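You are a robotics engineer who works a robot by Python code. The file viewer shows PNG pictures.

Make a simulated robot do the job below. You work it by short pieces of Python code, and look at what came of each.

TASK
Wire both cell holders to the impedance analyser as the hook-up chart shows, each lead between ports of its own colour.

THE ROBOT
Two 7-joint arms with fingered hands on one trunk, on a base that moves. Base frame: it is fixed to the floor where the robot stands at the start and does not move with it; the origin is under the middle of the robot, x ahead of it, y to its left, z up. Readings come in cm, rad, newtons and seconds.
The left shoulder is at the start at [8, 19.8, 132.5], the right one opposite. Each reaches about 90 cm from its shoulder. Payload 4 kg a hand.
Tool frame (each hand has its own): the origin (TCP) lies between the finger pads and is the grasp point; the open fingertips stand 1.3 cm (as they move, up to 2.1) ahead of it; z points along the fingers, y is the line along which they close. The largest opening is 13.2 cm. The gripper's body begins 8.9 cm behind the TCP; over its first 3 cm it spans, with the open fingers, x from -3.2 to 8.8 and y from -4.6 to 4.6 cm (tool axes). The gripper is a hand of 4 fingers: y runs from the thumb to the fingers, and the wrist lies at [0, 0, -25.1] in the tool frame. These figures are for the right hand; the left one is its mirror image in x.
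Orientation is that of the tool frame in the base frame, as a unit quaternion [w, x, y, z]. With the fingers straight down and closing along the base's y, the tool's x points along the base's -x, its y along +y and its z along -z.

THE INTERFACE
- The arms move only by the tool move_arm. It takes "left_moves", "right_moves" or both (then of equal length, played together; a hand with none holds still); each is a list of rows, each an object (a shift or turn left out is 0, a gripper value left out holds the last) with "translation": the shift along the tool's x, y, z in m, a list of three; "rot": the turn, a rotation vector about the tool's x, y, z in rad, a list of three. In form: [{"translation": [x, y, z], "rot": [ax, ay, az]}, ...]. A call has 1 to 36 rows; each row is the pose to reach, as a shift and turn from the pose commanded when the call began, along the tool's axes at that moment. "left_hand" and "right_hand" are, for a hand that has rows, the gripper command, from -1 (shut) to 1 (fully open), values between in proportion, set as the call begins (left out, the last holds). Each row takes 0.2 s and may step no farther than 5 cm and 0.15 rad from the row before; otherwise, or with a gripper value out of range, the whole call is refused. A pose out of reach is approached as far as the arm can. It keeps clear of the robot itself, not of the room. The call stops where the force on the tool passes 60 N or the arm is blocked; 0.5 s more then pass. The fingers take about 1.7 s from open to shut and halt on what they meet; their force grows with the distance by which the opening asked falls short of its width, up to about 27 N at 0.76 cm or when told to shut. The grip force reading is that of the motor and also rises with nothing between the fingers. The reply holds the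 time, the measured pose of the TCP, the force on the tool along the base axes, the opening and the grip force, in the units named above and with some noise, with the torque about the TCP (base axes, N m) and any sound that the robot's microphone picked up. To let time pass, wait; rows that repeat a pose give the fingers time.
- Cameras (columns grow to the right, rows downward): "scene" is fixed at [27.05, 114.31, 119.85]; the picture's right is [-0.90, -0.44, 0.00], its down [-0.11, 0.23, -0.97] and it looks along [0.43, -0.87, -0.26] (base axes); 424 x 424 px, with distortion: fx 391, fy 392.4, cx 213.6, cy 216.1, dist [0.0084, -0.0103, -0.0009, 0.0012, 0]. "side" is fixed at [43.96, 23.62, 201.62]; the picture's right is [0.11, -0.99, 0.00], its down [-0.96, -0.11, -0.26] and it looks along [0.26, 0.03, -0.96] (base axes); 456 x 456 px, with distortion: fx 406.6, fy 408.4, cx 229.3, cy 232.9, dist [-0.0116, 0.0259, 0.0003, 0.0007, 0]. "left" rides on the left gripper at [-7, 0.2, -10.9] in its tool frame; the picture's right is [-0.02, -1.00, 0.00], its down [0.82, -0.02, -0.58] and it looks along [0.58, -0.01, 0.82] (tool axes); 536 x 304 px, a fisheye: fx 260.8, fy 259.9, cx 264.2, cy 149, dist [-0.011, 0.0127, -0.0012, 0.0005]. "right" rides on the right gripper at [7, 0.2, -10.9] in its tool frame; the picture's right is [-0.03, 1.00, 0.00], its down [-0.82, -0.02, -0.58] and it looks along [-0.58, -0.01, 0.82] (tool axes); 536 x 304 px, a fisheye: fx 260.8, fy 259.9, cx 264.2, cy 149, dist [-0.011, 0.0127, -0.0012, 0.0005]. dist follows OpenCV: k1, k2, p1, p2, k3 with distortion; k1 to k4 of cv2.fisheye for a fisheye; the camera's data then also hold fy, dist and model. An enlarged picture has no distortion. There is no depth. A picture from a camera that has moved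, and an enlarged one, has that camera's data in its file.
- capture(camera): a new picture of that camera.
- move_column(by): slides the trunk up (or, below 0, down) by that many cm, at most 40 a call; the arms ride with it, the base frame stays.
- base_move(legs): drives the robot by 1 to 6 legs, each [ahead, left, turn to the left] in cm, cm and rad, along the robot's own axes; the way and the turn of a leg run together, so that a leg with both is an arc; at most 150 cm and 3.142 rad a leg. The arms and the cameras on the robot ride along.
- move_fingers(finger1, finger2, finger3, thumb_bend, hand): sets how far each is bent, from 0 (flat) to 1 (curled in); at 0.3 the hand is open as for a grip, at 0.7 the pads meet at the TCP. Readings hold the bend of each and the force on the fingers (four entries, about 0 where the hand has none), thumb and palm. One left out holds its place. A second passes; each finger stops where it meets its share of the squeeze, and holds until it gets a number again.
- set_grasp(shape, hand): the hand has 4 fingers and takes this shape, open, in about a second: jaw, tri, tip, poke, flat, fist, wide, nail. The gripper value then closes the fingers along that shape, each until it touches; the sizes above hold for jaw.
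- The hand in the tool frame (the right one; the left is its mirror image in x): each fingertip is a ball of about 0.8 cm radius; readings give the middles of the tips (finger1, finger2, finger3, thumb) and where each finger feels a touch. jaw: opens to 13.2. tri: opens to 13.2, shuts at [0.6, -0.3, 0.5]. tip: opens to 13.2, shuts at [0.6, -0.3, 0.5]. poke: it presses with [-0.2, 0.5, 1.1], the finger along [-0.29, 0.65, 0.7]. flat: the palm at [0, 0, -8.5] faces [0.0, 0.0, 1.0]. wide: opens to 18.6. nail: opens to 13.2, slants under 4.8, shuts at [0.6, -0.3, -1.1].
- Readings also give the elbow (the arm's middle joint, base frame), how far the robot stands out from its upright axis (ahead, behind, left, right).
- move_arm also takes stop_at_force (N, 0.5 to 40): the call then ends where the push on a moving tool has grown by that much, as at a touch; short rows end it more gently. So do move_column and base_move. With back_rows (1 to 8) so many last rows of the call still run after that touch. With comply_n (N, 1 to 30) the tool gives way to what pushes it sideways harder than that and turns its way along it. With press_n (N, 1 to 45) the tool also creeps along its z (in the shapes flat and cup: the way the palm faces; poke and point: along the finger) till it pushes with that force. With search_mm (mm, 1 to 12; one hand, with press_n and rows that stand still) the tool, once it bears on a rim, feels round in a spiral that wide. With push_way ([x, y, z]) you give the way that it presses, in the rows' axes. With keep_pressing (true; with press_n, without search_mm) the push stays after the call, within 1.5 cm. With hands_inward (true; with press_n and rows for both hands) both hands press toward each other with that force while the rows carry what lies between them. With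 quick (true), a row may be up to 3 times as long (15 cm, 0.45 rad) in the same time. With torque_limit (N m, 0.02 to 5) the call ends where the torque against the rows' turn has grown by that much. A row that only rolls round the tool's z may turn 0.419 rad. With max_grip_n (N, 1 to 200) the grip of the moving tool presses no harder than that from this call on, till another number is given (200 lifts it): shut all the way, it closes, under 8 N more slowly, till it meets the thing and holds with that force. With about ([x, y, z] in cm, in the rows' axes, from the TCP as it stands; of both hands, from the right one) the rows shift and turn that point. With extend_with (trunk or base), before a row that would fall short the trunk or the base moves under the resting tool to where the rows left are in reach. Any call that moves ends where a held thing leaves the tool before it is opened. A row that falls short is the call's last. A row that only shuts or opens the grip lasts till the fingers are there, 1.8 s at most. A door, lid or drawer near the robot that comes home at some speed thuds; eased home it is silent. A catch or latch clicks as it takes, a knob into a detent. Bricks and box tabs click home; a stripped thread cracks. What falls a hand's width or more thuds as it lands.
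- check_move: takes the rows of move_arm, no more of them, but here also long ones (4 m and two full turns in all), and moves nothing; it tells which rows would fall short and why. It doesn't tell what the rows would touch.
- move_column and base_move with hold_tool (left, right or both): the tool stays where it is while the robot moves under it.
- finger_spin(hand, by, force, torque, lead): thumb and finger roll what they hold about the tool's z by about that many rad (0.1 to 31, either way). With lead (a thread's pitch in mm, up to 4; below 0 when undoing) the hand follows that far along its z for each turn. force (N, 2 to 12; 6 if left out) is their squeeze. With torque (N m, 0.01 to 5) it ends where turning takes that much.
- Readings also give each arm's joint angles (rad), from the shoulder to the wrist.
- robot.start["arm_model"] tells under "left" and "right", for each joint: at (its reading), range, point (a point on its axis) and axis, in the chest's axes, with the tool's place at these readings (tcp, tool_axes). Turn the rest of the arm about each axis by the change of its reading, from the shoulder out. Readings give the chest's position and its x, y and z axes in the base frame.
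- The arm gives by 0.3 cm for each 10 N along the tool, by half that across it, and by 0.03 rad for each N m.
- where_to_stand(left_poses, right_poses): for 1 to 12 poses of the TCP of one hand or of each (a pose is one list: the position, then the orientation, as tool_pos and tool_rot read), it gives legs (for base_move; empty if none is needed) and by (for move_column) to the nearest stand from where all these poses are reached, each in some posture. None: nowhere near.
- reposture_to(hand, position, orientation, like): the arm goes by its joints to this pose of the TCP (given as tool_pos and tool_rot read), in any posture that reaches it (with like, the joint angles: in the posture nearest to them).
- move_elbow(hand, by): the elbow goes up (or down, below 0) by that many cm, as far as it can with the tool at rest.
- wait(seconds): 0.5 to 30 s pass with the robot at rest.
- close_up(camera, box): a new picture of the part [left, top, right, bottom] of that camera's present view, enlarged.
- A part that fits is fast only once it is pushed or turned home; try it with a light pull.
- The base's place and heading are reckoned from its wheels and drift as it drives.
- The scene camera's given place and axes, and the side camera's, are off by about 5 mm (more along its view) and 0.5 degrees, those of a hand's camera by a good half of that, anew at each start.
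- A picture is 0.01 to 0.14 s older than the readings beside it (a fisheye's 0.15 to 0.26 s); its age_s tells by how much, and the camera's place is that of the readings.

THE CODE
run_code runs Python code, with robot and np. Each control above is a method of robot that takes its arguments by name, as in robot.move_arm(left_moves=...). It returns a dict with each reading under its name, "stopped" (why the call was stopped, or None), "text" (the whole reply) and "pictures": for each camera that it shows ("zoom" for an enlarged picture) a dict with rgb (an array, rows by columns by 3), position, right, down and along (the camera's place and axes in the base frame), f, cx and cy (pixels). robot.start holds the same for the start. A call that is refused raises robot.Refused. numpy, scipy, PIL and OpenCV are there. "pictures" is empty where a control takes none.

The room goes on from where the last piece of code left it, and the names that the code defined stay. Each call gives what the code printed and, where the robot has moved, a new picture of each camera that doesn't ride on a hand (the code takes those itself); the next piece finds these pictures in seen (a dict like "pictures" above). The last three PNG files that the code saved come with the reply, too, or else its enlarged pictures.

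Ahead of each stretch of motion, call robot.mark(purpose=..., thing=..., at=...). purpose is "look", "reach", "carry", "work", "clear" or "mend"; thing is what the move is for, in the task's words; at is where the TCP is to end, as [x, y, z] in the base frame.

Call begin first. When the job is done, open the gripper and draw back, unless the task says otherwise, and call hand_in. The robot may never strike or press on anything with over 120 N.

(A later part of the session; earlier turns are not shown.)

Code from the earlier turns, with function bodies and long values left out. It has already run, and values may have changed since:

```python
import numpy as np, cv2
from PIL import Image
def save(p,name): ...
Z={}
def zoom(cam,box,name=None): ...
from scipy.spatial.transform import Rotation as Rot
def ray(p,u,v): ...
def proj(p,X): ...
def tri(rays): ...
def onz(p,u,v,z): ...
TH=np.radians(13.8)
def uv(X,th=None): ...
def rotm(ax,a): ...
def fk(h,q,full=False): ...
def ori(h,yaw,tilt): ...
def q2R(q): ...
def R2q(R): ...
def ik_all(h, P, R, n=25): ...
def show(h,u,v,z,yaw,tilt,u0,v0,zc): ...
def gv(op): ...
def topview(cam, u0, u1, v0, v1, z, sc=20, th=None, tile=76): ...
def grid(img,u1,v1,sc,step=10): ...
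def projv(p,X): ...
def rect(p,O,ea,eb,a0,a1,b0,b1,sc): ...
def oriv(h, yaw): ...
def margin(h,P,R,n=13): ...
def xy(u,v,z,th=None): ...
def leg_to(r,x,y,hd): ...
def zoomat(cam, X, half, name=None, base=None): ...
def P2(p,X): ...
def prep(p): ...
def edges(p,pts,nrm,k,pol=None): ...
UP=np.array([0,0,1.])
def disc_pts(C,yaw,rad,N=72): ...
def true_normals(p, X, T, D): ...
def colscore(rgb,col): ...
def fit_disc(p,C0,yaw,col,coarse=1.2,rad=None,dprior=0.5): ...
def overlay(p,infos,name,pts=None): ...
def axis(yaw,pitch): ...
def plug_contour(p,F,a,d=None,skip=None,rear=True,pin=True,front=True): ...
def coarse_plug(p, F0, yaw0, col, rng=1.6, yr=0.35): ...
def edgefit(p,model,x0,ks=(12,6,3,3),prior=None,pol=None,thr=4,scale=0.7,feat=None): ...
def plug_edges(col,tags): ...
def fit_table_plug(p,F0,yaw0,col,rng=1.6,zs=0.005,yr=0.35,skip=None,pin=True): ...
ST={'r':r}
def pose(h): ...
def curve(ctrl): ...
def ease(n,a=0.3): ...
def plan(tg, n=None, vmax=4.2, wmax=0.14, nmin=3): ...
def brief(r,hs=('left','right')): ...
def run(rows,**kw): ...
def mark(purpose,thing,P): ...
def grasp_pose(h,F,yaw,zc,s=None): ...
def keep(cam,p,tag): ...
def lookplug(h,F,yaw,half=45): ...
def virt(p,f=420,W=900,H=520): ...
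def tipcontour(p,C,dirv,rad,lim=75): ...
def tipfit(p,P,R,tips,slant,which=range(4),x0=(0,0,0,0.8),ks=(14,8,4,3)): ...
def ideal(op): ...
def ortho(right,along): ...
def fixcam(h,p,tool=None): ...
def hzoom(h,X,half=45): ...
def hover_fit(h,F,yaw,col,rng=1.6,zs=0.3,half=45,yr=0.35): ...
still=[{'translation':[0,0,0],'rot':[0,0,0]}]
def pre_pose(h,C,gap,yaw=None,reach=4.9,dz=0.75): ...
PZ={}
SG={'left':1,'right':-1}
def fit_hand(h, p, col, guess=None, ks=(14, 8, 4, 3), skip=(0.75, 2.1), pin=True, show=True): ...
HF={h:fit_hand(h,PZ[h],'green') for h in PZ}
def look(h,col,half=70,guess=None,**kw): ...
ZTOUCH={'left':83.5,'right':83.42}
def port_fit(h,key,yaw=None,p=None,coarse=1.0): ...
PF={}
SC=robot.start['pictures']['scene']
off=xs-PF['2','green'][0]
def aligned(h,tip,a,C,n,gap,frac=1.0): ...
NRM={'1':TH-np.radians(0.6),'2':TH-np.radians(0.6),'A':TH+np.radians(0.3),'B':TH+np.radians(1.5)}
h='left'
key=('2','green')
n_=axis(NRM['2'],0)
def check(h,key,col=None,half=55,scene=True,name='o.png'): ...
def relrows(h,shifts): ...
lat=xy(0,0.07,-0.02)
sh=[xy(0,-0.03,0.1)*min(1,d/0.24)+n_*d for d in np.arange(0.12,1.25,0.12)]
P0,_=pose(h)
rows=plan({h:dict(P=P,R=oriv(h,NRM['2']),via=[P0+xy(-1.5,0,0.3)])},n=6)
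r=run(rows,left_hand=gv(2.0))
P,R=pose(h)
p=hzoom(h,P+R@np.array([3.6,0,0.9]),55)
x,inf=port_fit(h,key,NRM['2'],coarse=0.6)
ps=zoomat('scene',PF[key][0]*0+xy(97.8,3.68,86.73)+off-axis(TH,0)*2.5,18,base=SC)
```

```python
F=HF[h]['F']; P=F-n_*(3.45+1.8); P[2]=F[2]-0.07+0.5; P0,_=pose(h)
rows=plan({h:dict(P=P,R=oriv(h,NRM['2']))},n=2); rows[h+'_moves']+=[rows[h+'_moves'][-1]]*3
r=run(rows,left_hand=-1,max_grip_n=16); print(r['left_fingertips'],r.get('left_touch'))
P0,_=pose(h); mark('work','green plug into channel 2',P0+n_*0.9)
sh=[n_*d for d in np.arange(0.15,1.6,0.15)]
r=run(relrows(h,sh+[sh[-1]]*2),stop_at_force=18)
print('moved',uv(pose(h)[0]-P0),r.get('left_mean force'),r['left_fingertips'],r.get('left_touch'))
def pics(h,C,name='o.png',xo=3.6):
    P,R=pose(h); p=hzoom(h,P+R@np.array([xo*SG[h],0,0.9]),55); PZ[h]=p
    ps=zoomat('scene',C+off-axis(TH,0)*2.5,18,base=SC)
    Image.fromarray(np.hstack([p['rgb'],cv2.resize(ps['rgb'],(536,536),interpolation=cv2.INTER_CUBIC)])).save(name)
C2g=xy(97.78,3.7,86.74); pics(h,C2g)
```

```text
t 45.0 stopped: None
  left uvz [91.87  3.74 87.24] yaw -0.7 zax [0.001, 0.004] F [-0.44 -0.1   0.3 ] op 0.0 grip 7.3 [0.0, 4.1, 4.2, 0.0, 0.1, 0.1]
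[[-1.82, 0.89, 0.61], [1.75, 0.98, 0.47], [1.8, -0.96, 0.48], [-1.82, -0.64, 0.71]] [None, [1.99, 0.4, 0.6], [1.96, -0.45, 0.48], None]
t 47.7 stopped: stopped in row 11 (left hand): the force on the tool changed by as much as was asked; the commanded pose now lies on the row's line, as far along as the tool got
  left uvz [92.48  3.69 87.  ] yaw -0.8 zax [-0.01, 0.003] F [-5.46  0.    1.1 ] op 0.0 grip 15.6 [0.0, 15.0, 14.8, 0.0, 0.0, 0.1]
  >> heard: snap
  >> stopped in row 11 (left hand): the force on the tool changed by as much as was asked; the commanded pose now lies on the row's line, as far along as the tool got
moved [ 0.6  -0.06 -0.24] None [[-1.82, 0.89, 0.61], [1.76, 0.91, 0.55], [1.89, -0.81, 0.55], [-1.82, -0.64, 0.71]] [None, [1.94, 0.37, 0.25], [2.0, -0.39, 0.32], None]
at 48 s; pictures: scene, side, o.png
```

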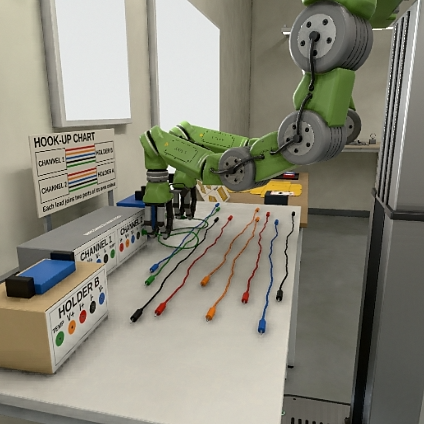

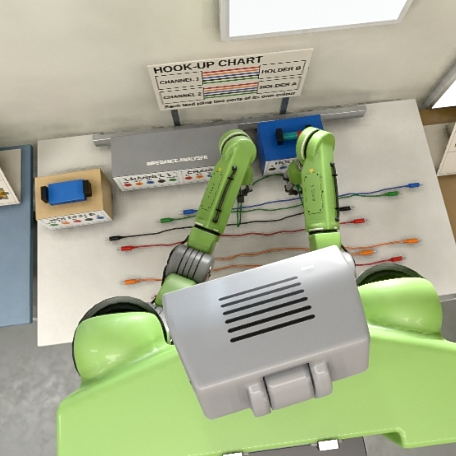

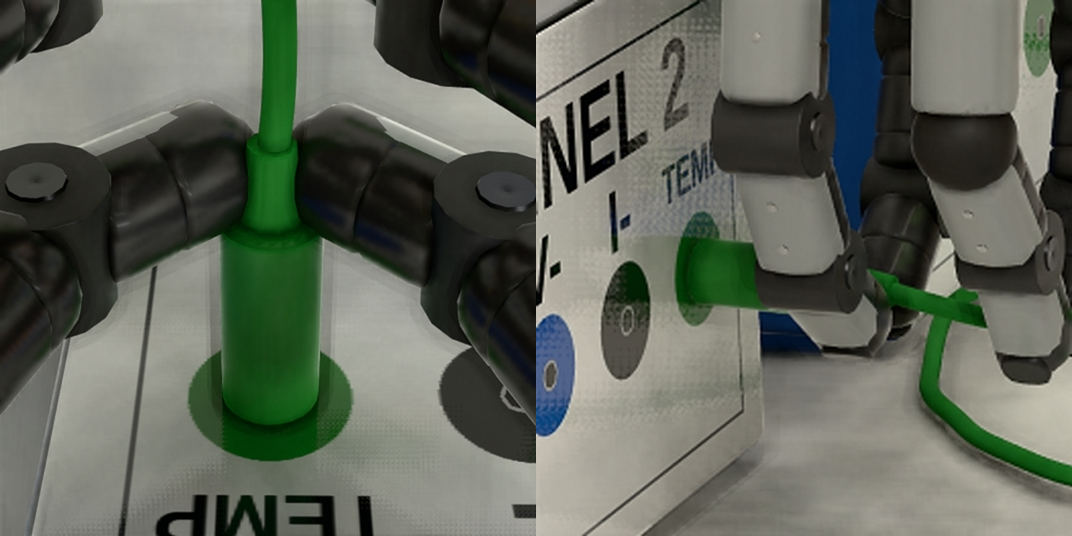

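```python
P0,_=pose(h); mark('work','green plug in channel 2, light pull',P0-n_*0.3)
sh=[-n_*d for d in (0.1,0.2,0.3,0.3,0.3)]
r=run(relrows(h,sh),stop_at_force=9)
print('moved',uv(pose(h)[0]-P0),r.get('left_mean force'),r['left_fingertips'],r.get('left_touch'))
pics(h,C2g)
```

```text
t 49.0 stopped: None
  left uvz [92.44  3.77 87.04] yaw -0.7 zax [-0.006, 0.003] F [ 0.46 -0.22  1.1 ] op 0.0 grip 7.4 [0.1, 8.1, 7.8, 0.0, 0.0, 0.0]
moved [-0.04  0.08  0.04] [-0.78, -0.35, 0.91] [[-1.82, 0.89, 0.61], [1.76, 0.91, 0.55], [1.79, -0.89, 0.45], [-1.82, -0.64, 0.71]] [None, [2.03, 0.4, 0.39], [2.01, -0.49, 0.27], None]
at 49 s; pictures: scene, side, o.png
```

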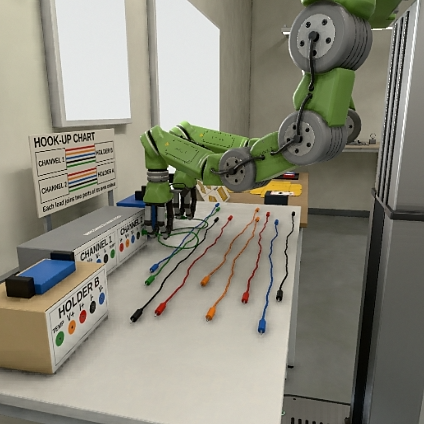

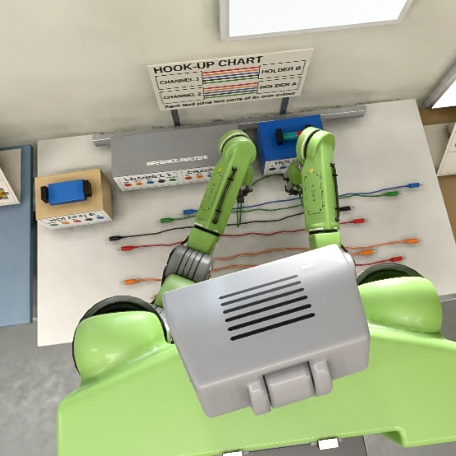

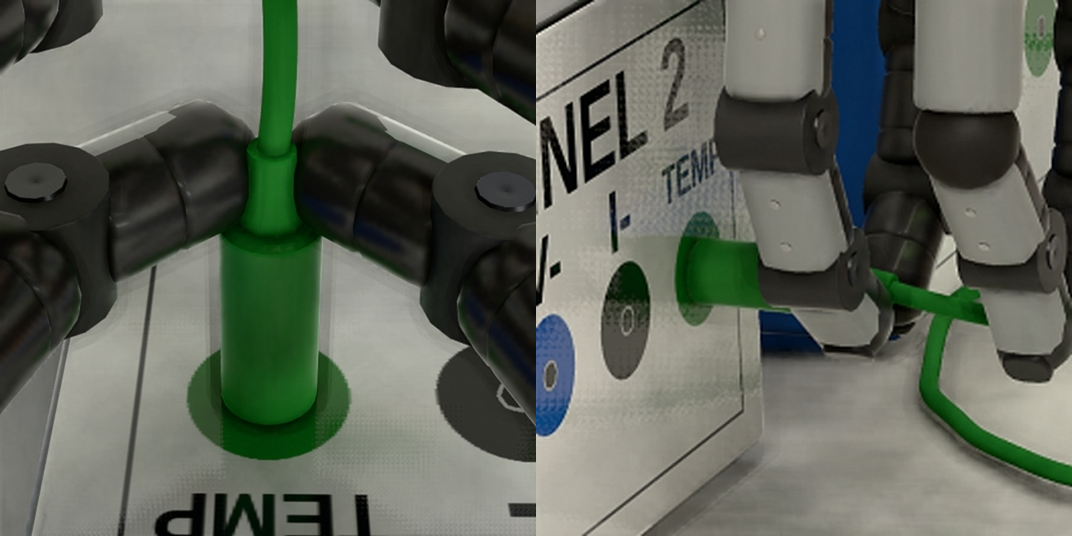

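```python
def measure(h,key,guess=None,half=60,ks=(10,5,3),pin=True,quiet=False):
    P,R=pose(h); p=hzoom(h,P+R@np.array([3.2*SG[h],0,0.9]),half); PZ[h]=p
    HF[h]=fit_hand(h,p,key[1],guess=guess,ks=ks,pin=pin)
    PF[key]=port_fit(h,key,NRM[key[0]],coarse=0.8)
    print('  hole - tip (u,v,z):',uv(PF[key][0]-HF[h]['tip']))
    return overlay(p,[HF[h]],None,pts=[P2(p,PF[key][0])])
h='right'; key=('A','green'); n_=axis(NRM['A'],0)
im=measure(h,key,guess=HF[h]['x'])
P,R=aligned(h,HF[h]['tip'],HF[h]['a'],PF[key][0],n_,0.25)
mark('work','green plug into holder A',P+n_*1.65)
r=run(plan({h:dict(P=P,R=R,via=[P-n_*0.8])},n=5))
im2=measure(h,key,guess=HF[h]['x'],pin=False)
ps=zoomat('scene',PF[key][0]+off-axis(TH,0)*2.0,16,base=SC)
Image.fromarray(np.hstack([im,im2,cv2.resize(ps['rgb'],(536,536),interpolation=cv2.INTER_CUBIC)])).save('o.png'); print(r['right_fingertips'],r.get('right_touch'))
```

```text
right in hand: front [3.35, 0.05, 1.06] yaw 0.1 pitch 2.8 axis z at pinch 1.14 inl 0.63 tip [ 95.55 -15.12  86.63]
right ('A', 'green') port [ 97.76 -15.22  86.71] inl 1.0
  hole - tip (u,v,z): [ 2.21 -0.1   0.08]
t 50.4 stopped: None
  right uvz [ 92.61 -15.27  88.05] yaw 0.1 zax [-0.049, -0.002] F [-0.32  0.39  0.  ] op 0.59 grip 0.1 [0.1, 9.9, 9.9, 0.0, 0.1, 0.0]
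right in hand: front [3.32, 0.04, 1.02] yaw 0.1 pitch 2.0 axis z at pinch 1.07 inl 0.78 tip [ 97.29 -15.23  86.85]
right ('A', 'green') port [ 97.59 -15.21  86.83] inl 0.96
  hole - tip (u,v,z): [ 0.31  0.01 -0.02]
[[1.82, 1.15, 0.54], [-1.76, 1.1, 0.46], [-1.78, -1.01, 0.52], [1.84, -0.98, 0.59]] [None, [-1.86, 0.69, 0.79], [-1.78, -0.45, 0.65], None]
at 51 s; pictures: scene, side, o.png
```

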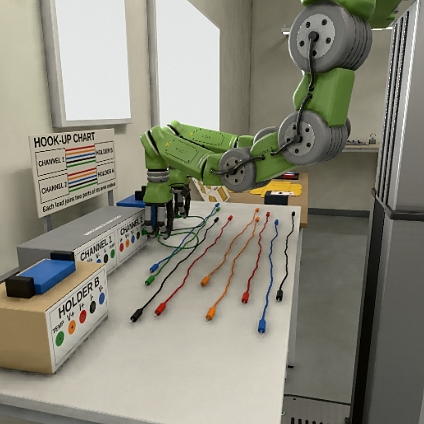

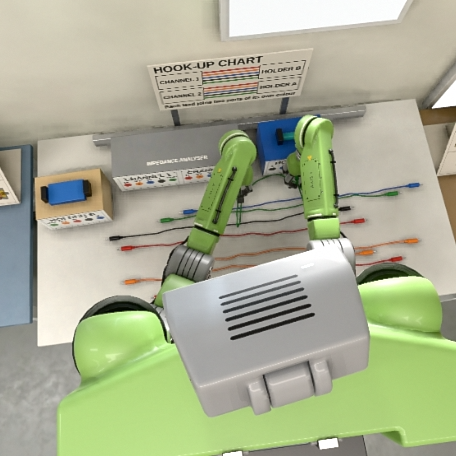

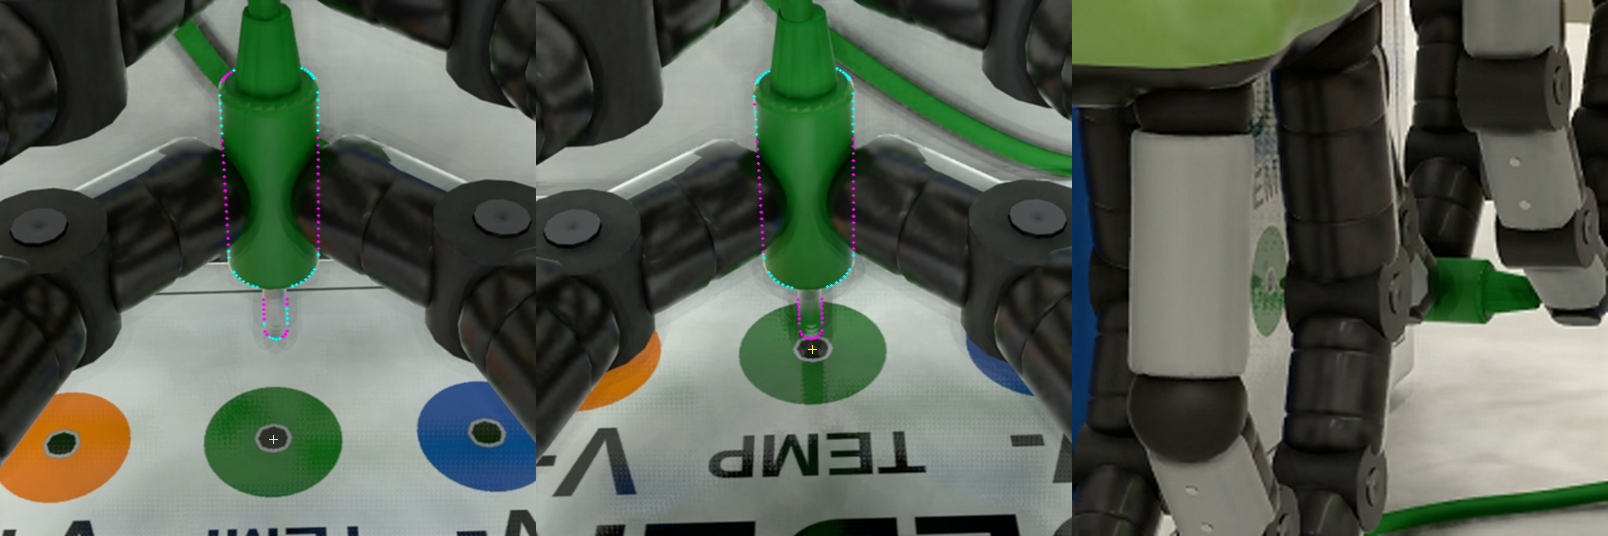

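```python
P0,_=pose(h); sh=[n_*d-UP*0.2*np.clip((d-0.9)/0.6,0,1) for d in np.arange(0.2,2.65,0.2)]
r=run(relrows(h,sh+[sh[-1]]*2),stop_at_force=13)
print('moved',uv(pose(h)[0]-P0),r.get('right_mean force'),r['right_fingertips'],r.get('right_touch'))
CAg=PF[key][0].copy(); pics(h,CAg,xo=3.0)
HF[h]=fit_hand(h,PZ[h],'green',guess=HF[h]['x'],ks=(20,10,5,3),pin=False)
```

```text
t 53.0 stopped: stopped in row 10 (right hand): the force on the tool changed by as much as was asked; the commanded pose now lies on the row's line, as far along as the tool got
  right uvz [ 93.86 -15.25  87.81] yaw 0.1 zax [-0.054, 0.002] F [-6.04  0.14  2.5 ] op 0.6 grip 0.0 [0.0, 10.1, 11.8, 0.0, 0.0, 0.0]
  >> stopped in row 10 (right hand): the force on the tool changed by as much as was asked; the commanded pose now lies on the row's line, as far along as the tool got
moved [ 1.25  0.02 -0.24] None [[1.82, 1.15, 0.54], [-1.87, 0.98, 0.56], [-1.7, -1.04, 0.49], [1.84, -0.98, 0.59]] [None, [-1.87, 0.39, 0.74], [-1.86, -0.7, 0.71], None]
right in hand: front [3.23, -0.0, 0.84] yaw 1.1 pitch 6.1 axis z at pinch 1.00 inl 0.78 tip [ 98.45 -15.21  86.87]
at 53 s; pictures: scene, side, o.png
```

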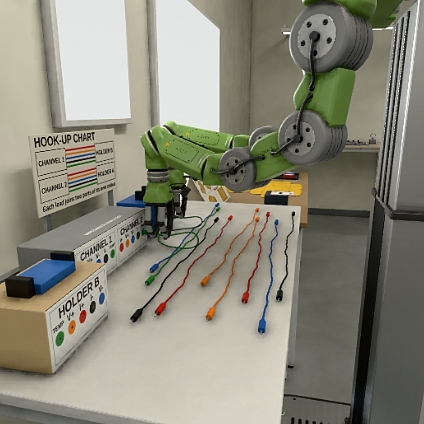

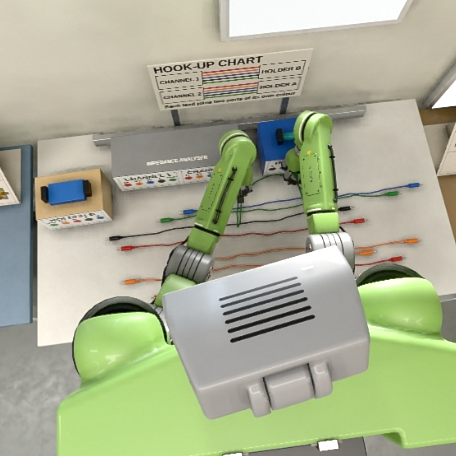

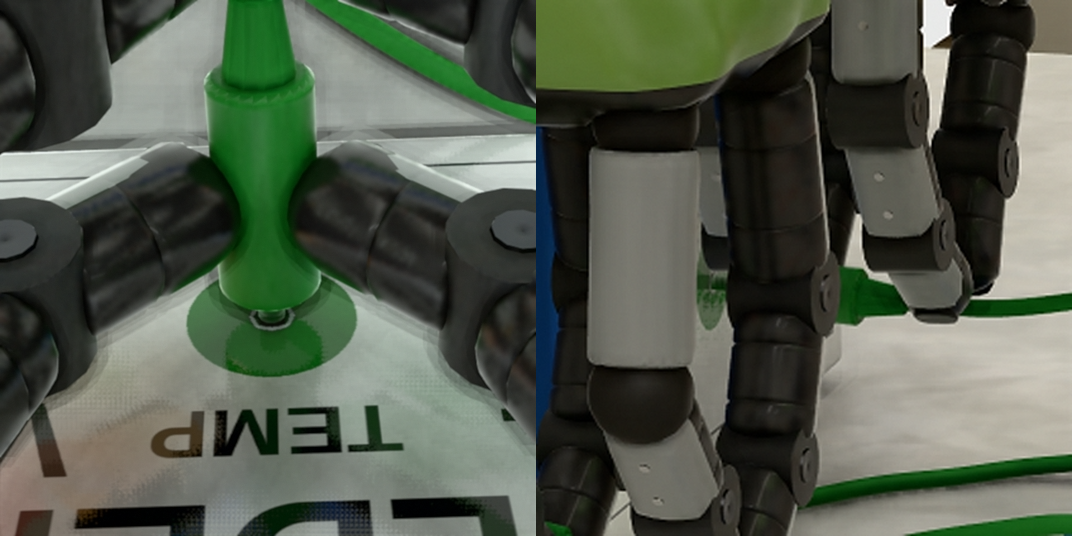

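```python
P0,_=pose(h); sh=[n_*d for d in np.arange(0.15,1.55,0.15)]
r=run(relrows(h,sh+[sh[-1]]*2),stop_at_force=15)
print('moved',uv(pose(h)[0]-P0),r.get('right_mean force'),r['right_fingertips'],r.get('right_touch'))
pics(h,CAg,xo=3.0)
HF[h]=fit_hand(h,PZ[h],'green',guess=HF[h]['x'],ks=(20,10,5,3),pin=False)
```

```text
t 55.6 stopped: stopped in row 11 (right hand): the force on the tool changed by as much as was asked; the commanded pose now lies on the row's line, as far along as the tool got
  right uvz [ 94.59 -15.14  87.96] yaw 0.2 zax [-0.053, -0.002] F [-6.52 -0.56  3.3 ] op 0.58 grip 0.0 [0.0, 11.2, 10.4, 0.1, 0.1, 0.0]
  >> stopped in row 11 (right hand): the force on the tool changed by as much as was asked; the commanded pose now lies on the row's line, as far along as the tool got
moved [0.73 0.11 0.15] None [[1.82, 1.15, 0.54], [-1.87, 0.98, 0.56], [-1.7, -1.04, 0.49], [1.84, -0.98, 0.59]] [None, [-1.92, 0.56, 0.68], [-1.89, -0.55, 0.72], None]
right in hand: front [2.85, -0.02, -0.1] yaw -0.3 pitch 28.5 axis z at pinch 0.47 inl 0.56 tip [ 98.71 -15.15  88.52]
at 56 s; pictures: scene, side, o.png
```

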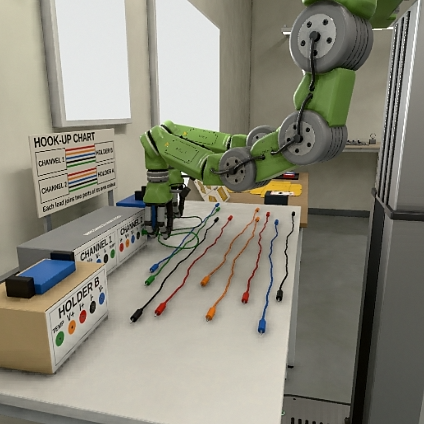

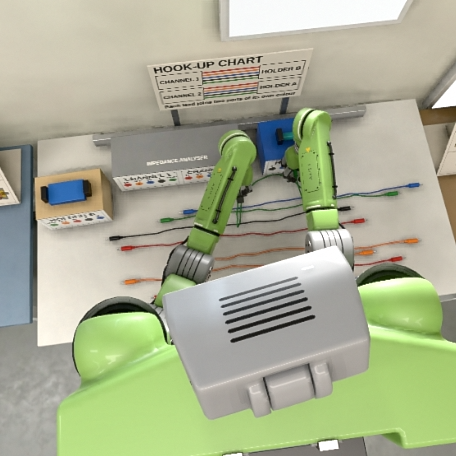

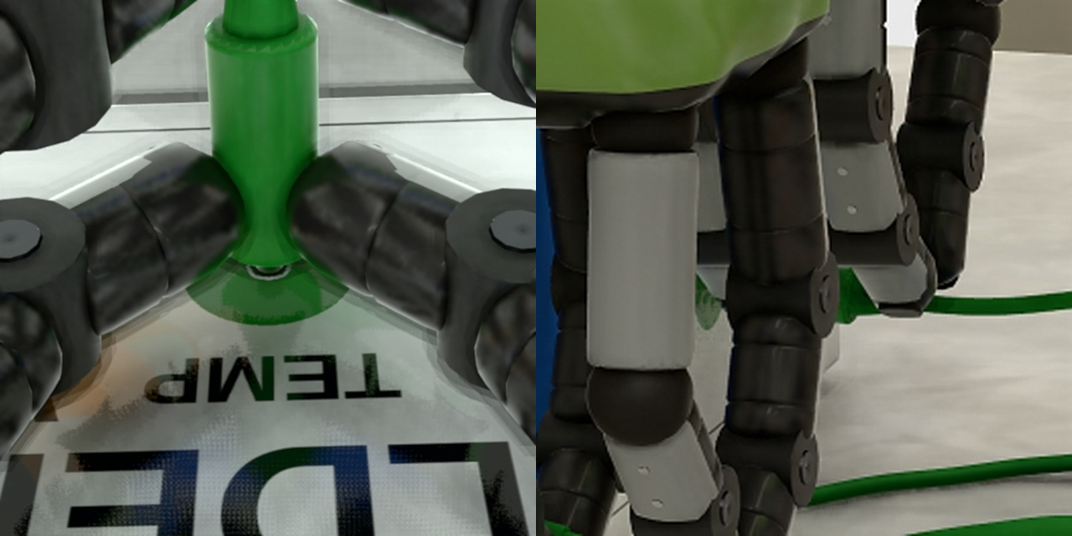

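```python
P0,_=pose(h); P=xy(91.78,-15.2,87.3)
mark('mend','green plug half in holder A',P)
rows=plan({h:dict(P=P,R=oriv(h,NRM['A']),via=[P0+xy(-2.0,0,0)])},n=6)
rows[h+'_moves']=still+rows[h+'_moves']
r=run(rows,right_hand=gv(1.9))
P,R=pose(h); p=hzoom(h,P+R@np.array([-3.6,0,0.9]),55); PZ[h]=p
HF[h]=fit_hand(h,p,'green',guess=[5.2,0,0.5,0,0.02],ks=(20,12,6,3),skip=(2.3,3),pin=False)
x,inf=port_fit(h,key,NRM['A'],coarse=0.6); print('hole - tip',uv(x-HF[h]['tip']))
overlay(p,[HF[h]],'o.png');
```

```text
t 58.2 stopped: None
  right uvz [ 91.89 -15.2   87.19] yaw 0.2 zax [-0.008, -0.001] F [ 0.12  0.49 -0.1 ] op 1.98 grip 0.1 [0.1, 0.0, 0.1, 0.0, 0.1, 0.0]
right in hand: front [5.1, 0.12, 0.43] yaw 0.6 pitch 2.0 axis z at pinch 0.55 inl 0.91 tip [ 98.39 -15.03  86.75]
right ('A', 'green') port [ 97.52 -15.06  86.64] inl 0.81
hole - tip [-0.87 -0.03 -0.12]
at 58 s; pictures: scene, side, o.png
```

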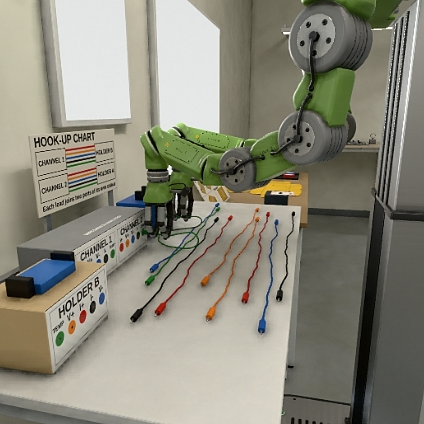

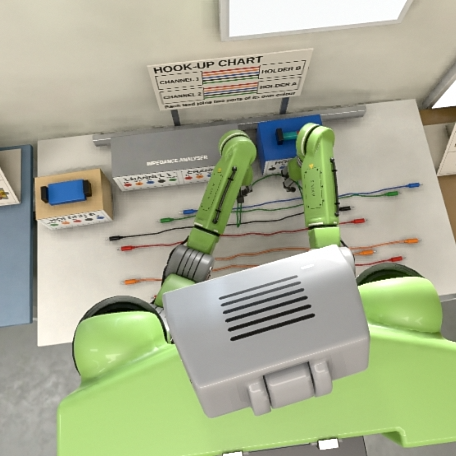

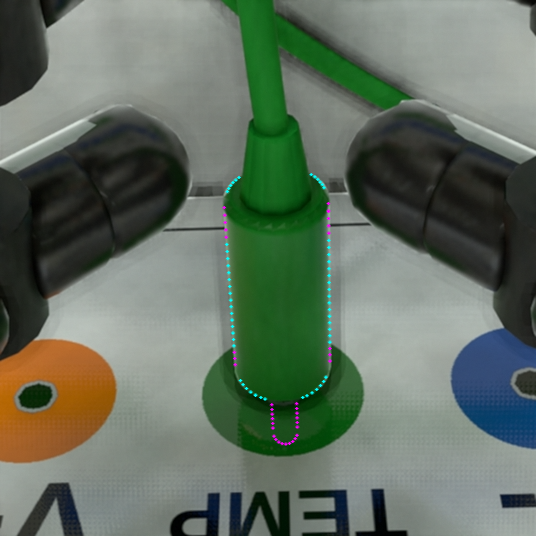

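```python
sh=[xy(-0.12,0.12,0.08)]*5
r=run(relrows(h,sh),right_hand=-1,max_grip_n=16); print(r['right_fingertips'],r.get('right_touch'))
P0,_=pose(h); mark('work','green plug into holder A',P0+n_*0.7)
sh=[n_*d for d in np.arange(0.2,2.1,0.2)]
r=run(relrows(h,sh+[sh[-1]]*2),stop_at_force=20)
print('moved',uv(pose(h)[0]-P0),r.get('right_mean force'),r['right_fingertips'],r.get('right_touch'))
pics(h,CAg)
```

```text
t 59.6 stopped: None
  right uvz [ 91.86 -15.24  87.34] yaw 0.2 zax [-0.008, -0.001] F [-0.27 -0.24  0.1 ] op 0.0 grip 13.3 [0.1, 0.2, 0.5, 0.0, 0.1, 0.0]
[[1.81, 0.76, 0.77], [-1.82, 1.17, 0.53], [-1.73, -1.01, 0.44], [1.78, -0.87, 0.68]] [None, None, [-2.0, -0.28, 0.49], None]
t 62.1 stopped: None
  right uvz [ 93.22 -15.08  87.19] yaw -0.1 zax [-0.014, -0.0] F [-14.43  -0.06   0.7 ] op 0.0 grip 15.0 [0.0, 16.4, 16.3, 0.0, 0.0, 0.0]
  >> heard: snap
moved [ 1.37  0.16 -0.15] [-13.64, -3.58, 0.54] [[1.82, 0.73, 0.64], [-1.75, 0.86, 0.38], [-1.85, -0.8, 0.51], [1.87, -0.94, 0.59]] [None, [-1.98, 0.53, 0.38], [-2.01, -0.37, 0.46], None]
at 62 s; pictures: scene, side, o.png
```

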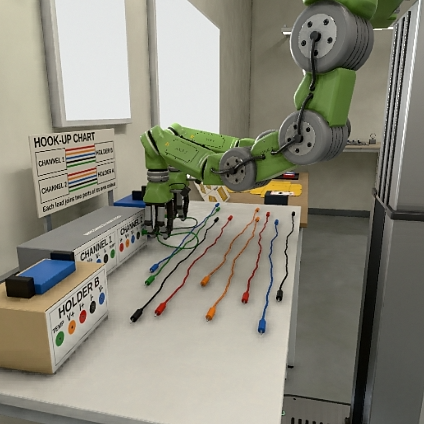

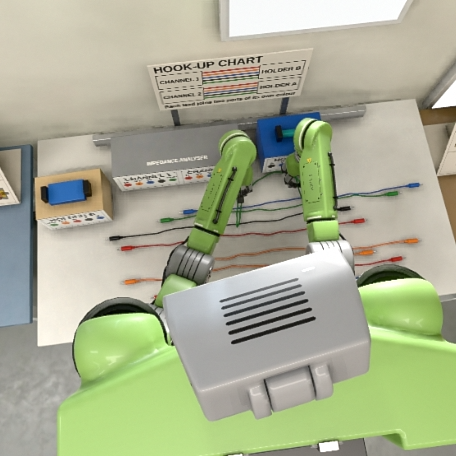

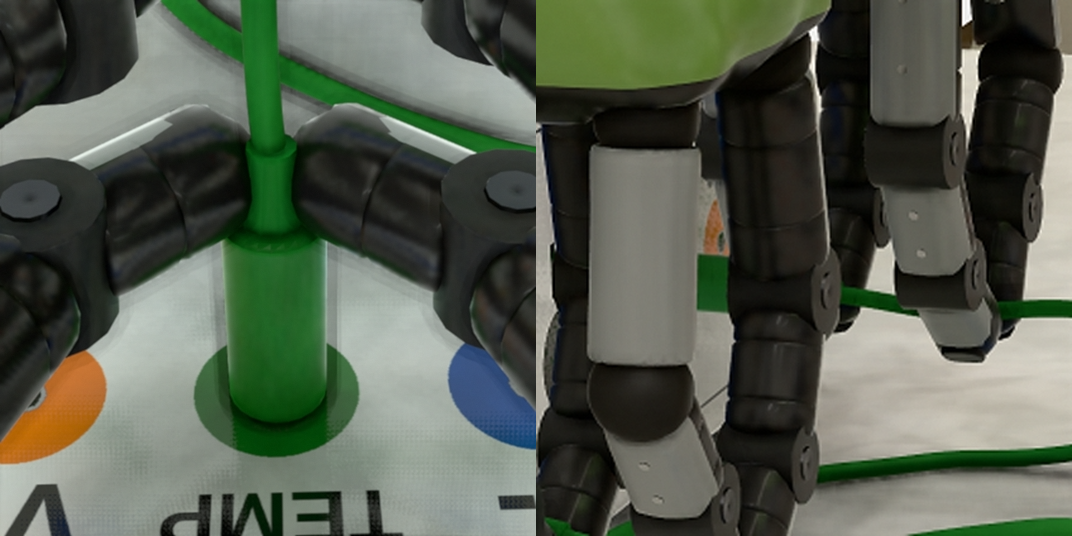

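```python
nl=axis(NRM['2'],0); nr=axis(NRM['A'],0)
mark('work','both green plugs, light pull',pose('right')[0]-nr*0.5)
rows={**relrows('left',[-nl*d for d in (0.1,0.2,0.28,0.28,0.28,0.28)]),**relrows('right',[-nr*d for d in (0.3,0.6,0.9,0.9,0.9,0.9)])}
r=run(rows); print(uv(r['left_mean force']),uv(r['right_mean force']))
pics('left',C2g,'o.png'); pics('right',CAg,'o2.png')
a=zoom('side',[245,105,335,185]); b=Z['sA']; c_=zoom('side',[110,160,186,200]); 
Image.fromarray(np.hstack([a['rgb']//2+b['rgb']//2,c_['rgb']//2+Z['s1']['rgb']//2])).save('o3.png')
```

```text
t 63.8 stopped: None
  left uvz [92.32  3.68 86.92] yaw -0.8 zax [-0.007, 0.007] F [ 4.17  0.62 -0.1 ] op 0.0 grip 16.2 [0.0, 10.9, 10.7, 0.1, 0.0, 0.0]
  right uvz [ 93.16 -14.99  87.33] yaw 0.2 zax [-0.006, -0.001] F [3.42 0.09 0.6 ] op 0.0 grip 15.9 [0.0, 14.1, 13.4, 0.0, 0.0, 0.1]
[2.42 0.32 0.27] [ 2.74  0.4  -0.07]
at 64 s; pictures: scene, side, o.png, o2.png, o3.png
```

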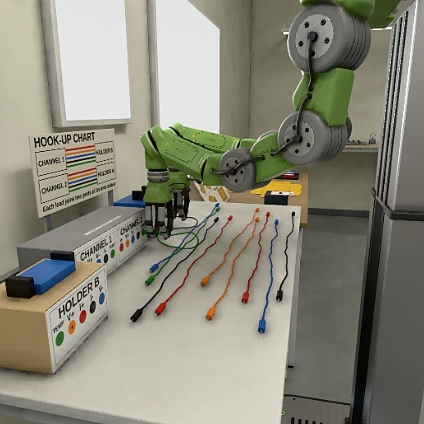

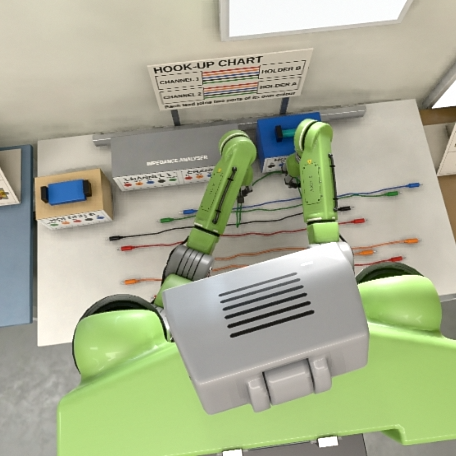

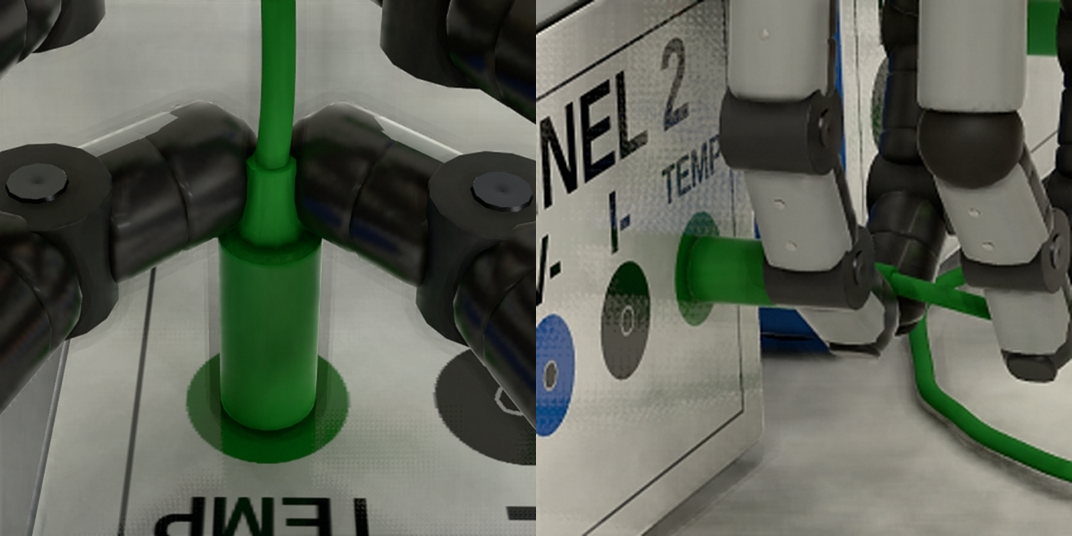

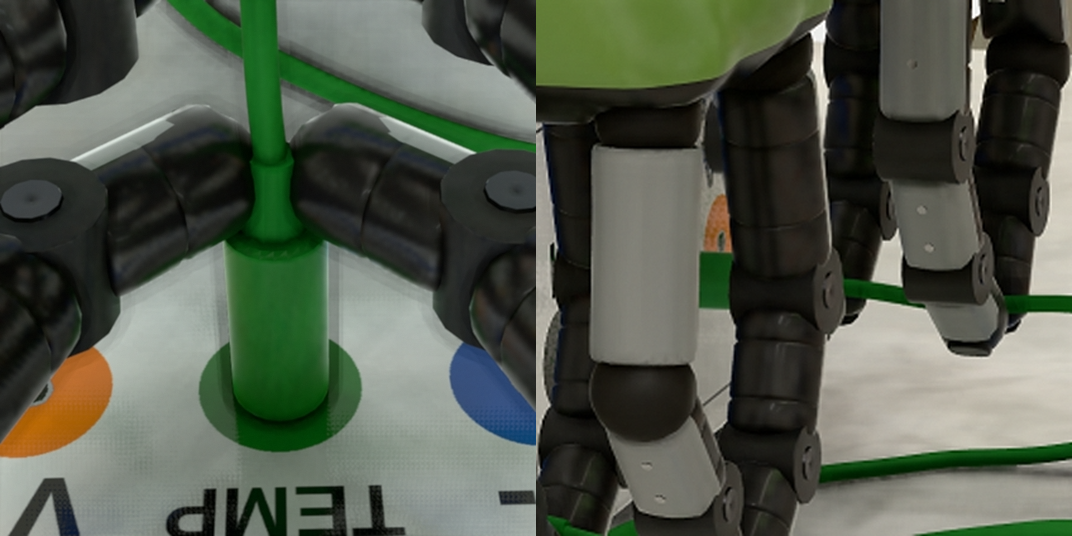

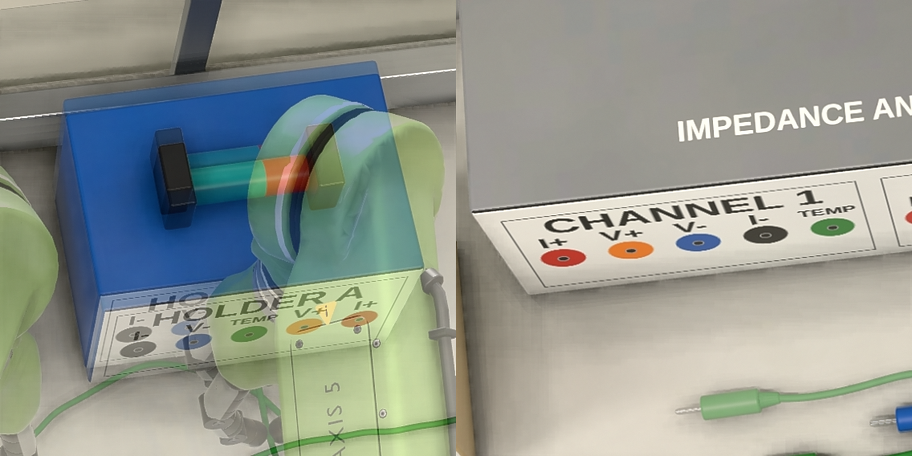

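```python
sA=Z['sA']
for n,px,z in [('A top back L',(65,113),92.6),('A top back R',(378,74),92.6),('A top front L',(104,311),92.6),('A bottom front L',(90,382),82.4),('A bottom back L',(55,205),82.4),('rail foot L',(30,153),82),('rail foot R',(430,103),82),('rail top white',(30,118),85)]: print(n,uv(onz(sA,*px,z)))
an=Z['an']
for n,px,z in [('An top back R',(391,125),93.3),('An top back L',(31,165),93.3),('An top front R',(408,219),93.3)]: print(n,uv(onz(an,*px,z)))
sB=Z['sB']
for n,px,z in [('B top back R',(343,85),92.8),('B top back L',(44,127),92.8),('B top front R',(358,274),92.8),('B top front L',(52,317),92.8)]: print(n,uv(onz(sB,*px,z)))
zoom('side',[225,100,285,160],'g1'); zoom('side',[310,95,380,165],'g2')
Image.fromarray(grid(topview('side',70,100,-58,52,82.5,sc=12),100,52,12)).save('tv.png')
```

```text
A top back L [110.76  -4.17  92.6 ]
A top back R [110.97 -23.05  92.6 ]
A top front L [97.84 -4.54 92.6 ]
A bottom front L [97.81 -4.54 82.4 ]
A bottom back L [110.17  -4.13  82.4 ]
rail foot L [114.26  -3.12  82.  ]
rail foot R [114.54 -29.47  82.  ]
rail top white [115.05  -3.08  85.  ]
An top back R [110.67   2.11  93.3 ]
An top back L [110.82  39.73  93.3 ]
An top front R [99.8  1.8 93.3]
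B top back R [101.68  43.4   92.8 ]
B top back L [101.2   62.33  92.8 ]
B top front R [88.84 43.03 92.8 ]
B top front L [88.44 61.87 92.8 ]
at 64 s; pictures: g1.png, g2.png, tv.png
```

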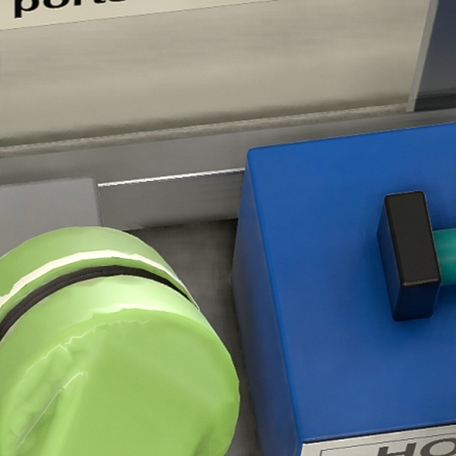

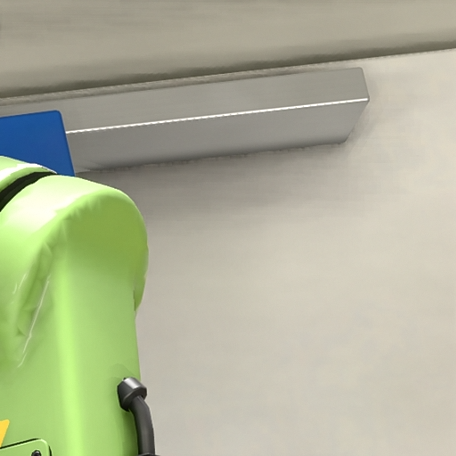

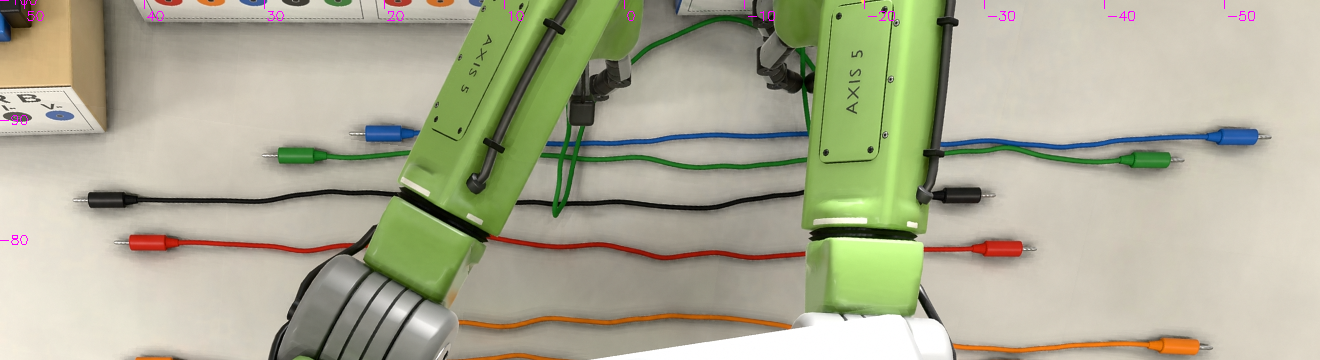

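```python
SN=3.5   # neck pinch, behind the plug's front face
def to_hover(tgts,op,lift=6.0,hz=87.4,n=None,extra=None):
    # tgts: hand -> (F, yaw, s); let go, rise clear and go over the next plugs
    tg={}
    for h,(F,yaw,s) in tgts.items():
        P0,_=pose(h); P,R=grasp_pose(h,F,yaw,0,s=s); P[2]=hz; a=uv(P0); b=uv(P); d=np.sign(b[1]-a[1])
        tg[h]=dict(P=P,R=R,via=[xy(a[0]-0.3,a[1],a[2]+lift),xy(min(a[0]-4,(a[0]+b[0])/2),a[1]*0.6+b[1]*0.4,a[2]+lift),xy(b[0],b[1]-d*1.0,hz+4)],rs=(0.22,0.95))
    tg.update(extra or {})
    rows=plan(tg,n=n)
    for k in rows: rows[k]=still*2+rows[k]
    c=robot.check_move(**rows)['text'].split('\n'); print(len(rows[k]),[l for l in c if 'fingertips' not in l])
    return rows,tg
TG={'left':(xy(88.8,20.45,82.68),TH+np.pi/2,1.9),'right':(xy(88.5,-54.0,82.68),TH-np.pi/2,SN)}
rows,tg=to_hover(TG,1.6)
for h in tg: print(h,np.array([uv(p) for p,_ in ST['plan'][h]])[::2].round(1).tolist())
```

```text
24 ['every row is in reach']
left [[92.3, 3.7, 87.1], [92.3, 3.7, 87.8], [92.1, 3.9, 89.6], [91.4, 4.6, 91.9], [90.1, 6.5, 92.9], [88.9, 8.8, 92.8], [88.5, 11.4, 92.4], [88.7, 13.9, 91.6], [88.8, 15.7, 89.9], [88.8, 16.5, 88.3], [88.8, 16.7, 87.5]]
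right [[93.2, -15.0, 87.6], [93.0, -15.1, 89.0], [92.5, -16.7, 91.9], [91.2, -21.0, 93.3], [90.1, -25.9, 93.2], [89.4, -30.7, 93.0], [88.9, -35.6, 92.6], [88.7, -40.6, 92.0], [88.6, -45.2, 90.8], [88.5, -47.9, 88.9], [88.5, -48.6, 87.7]]
at 64 s; pictures: scene, side
```

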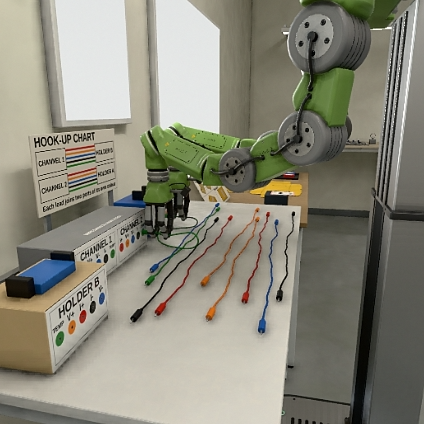

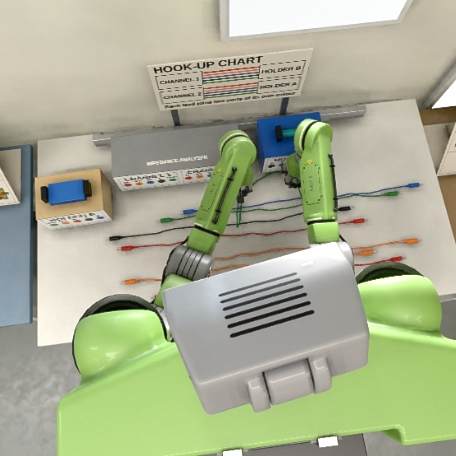

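```python
mark('reach','plugs of the first blue lead',tg['left']['P'])
r=run(rows,left_hand=gv(1.8),right_hand=gv(1.7))
X={}; ims=[]
for h,(F,yaw,s) in TG.items():
    X[h],im=hover_fit(h,F,yaw,'blue',zs=0.15,half=55); ims.append(im)
Image.fromarray(np.hstack(ims)).save('o.png')
Image.fromarray(grid(topview('side',70,100,-58,52,82.5,sc=12),100,52,12)).save('tv.png')
```

```text
t 69.6 stopped: None
  left uvz [88.8  16.89 87.36] yaw 90.0 zax [0.004, -0.002] F [ 0.58  0.68 -0.5 ] op 1.99 grip 0.2 [0.0, 0.0, 0.0, 0.0, 0.0, 0.0]
  right uvz [ 88.12 -48.87  87.34] yaw -90.3 zax [-0.003, 0.0] F [-0.61  0.87 -0.2 ] op 1.8 grip 0.0 [0.1, 0.0, 0.1, 0.0, 0.1, 0.1]
left plug front [88.71 20.23 82.67] yaw 90.0 inl 0.99
right plug front [ 88.18 -53.73  82.72] yaw -90.4 inl 0.89
at 70 s; pictures: scene, side, o.png, tv.png
```

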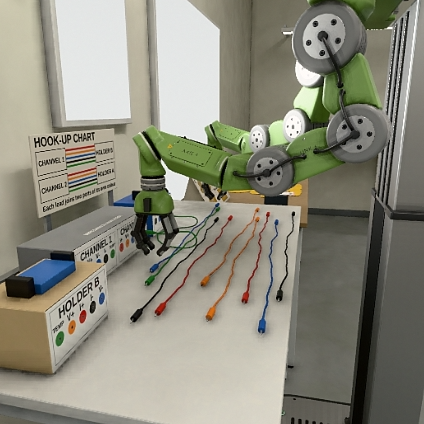

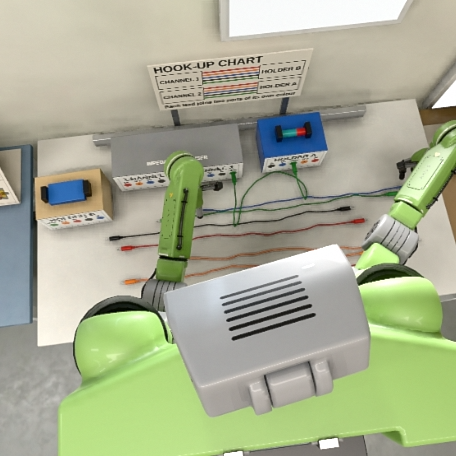

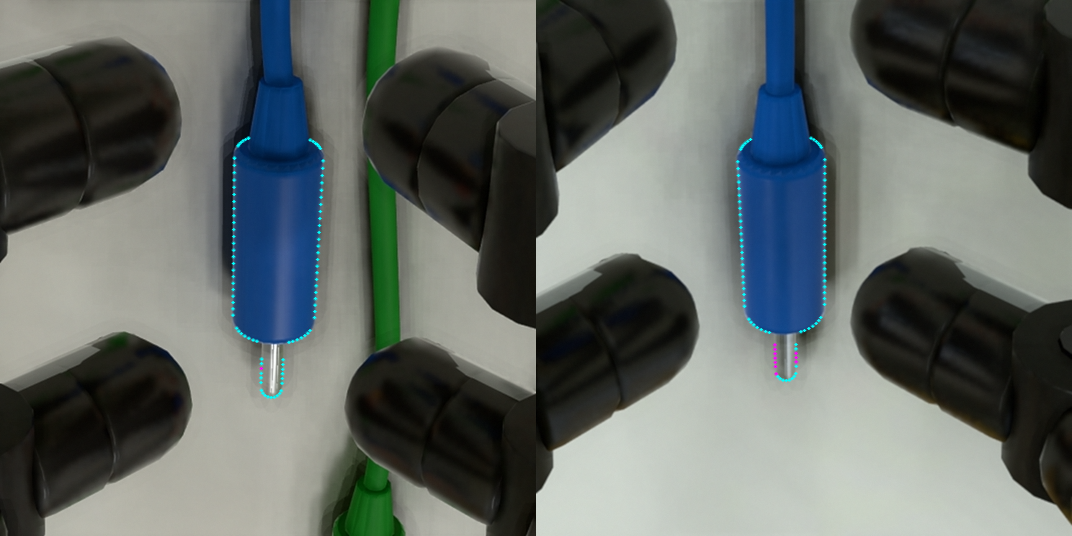

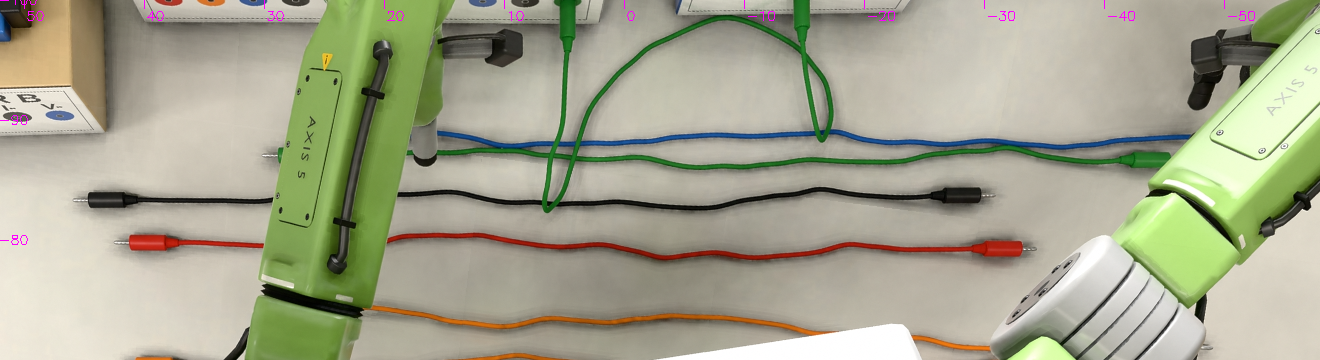

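```python
def descend(spec,n=7,above=0.12):
    # spec: hand -> (fit x, s, roll); down round the plug, to just over the table
    tg={}
    for h,(x,s,roll) in spec.items():
        P,R=grasp_pose(h,x[:3],x[3],0,s=s); P[2]=ZTOUCH[h]+above
        if roll:
            a=axis(x[3],0); Q=Rot.from_rotvec(a*roll).as_matrix(); c=P.copy(); c[2]-=0.8; P=c+Q@(P-c)+UP*1.7*abs(np.sin(roll)); R=Q@R
        tg[h]=dict(P=P,R=R,via=[P-R[:,2]*2.6],rs=(0,0.6))
    return plan(tg,n=n),tg
rows,tg=descend({'left':(X['left'],1.9,np.radians(5)),'right':(X['right'],1.45,0)})
R=tg['left']['R']; print('near tip rises by',[(uv(R@np.array([1.8,s*1.75,0.5]))) for s in (1,-1)])
```

```text
near tip rises by [array([ 1.7 ,  1.8 , -0.65]), array([-1.79,  1.8 , -0.35])]
at 70 s; pictures: none, as the robot has not moved
```

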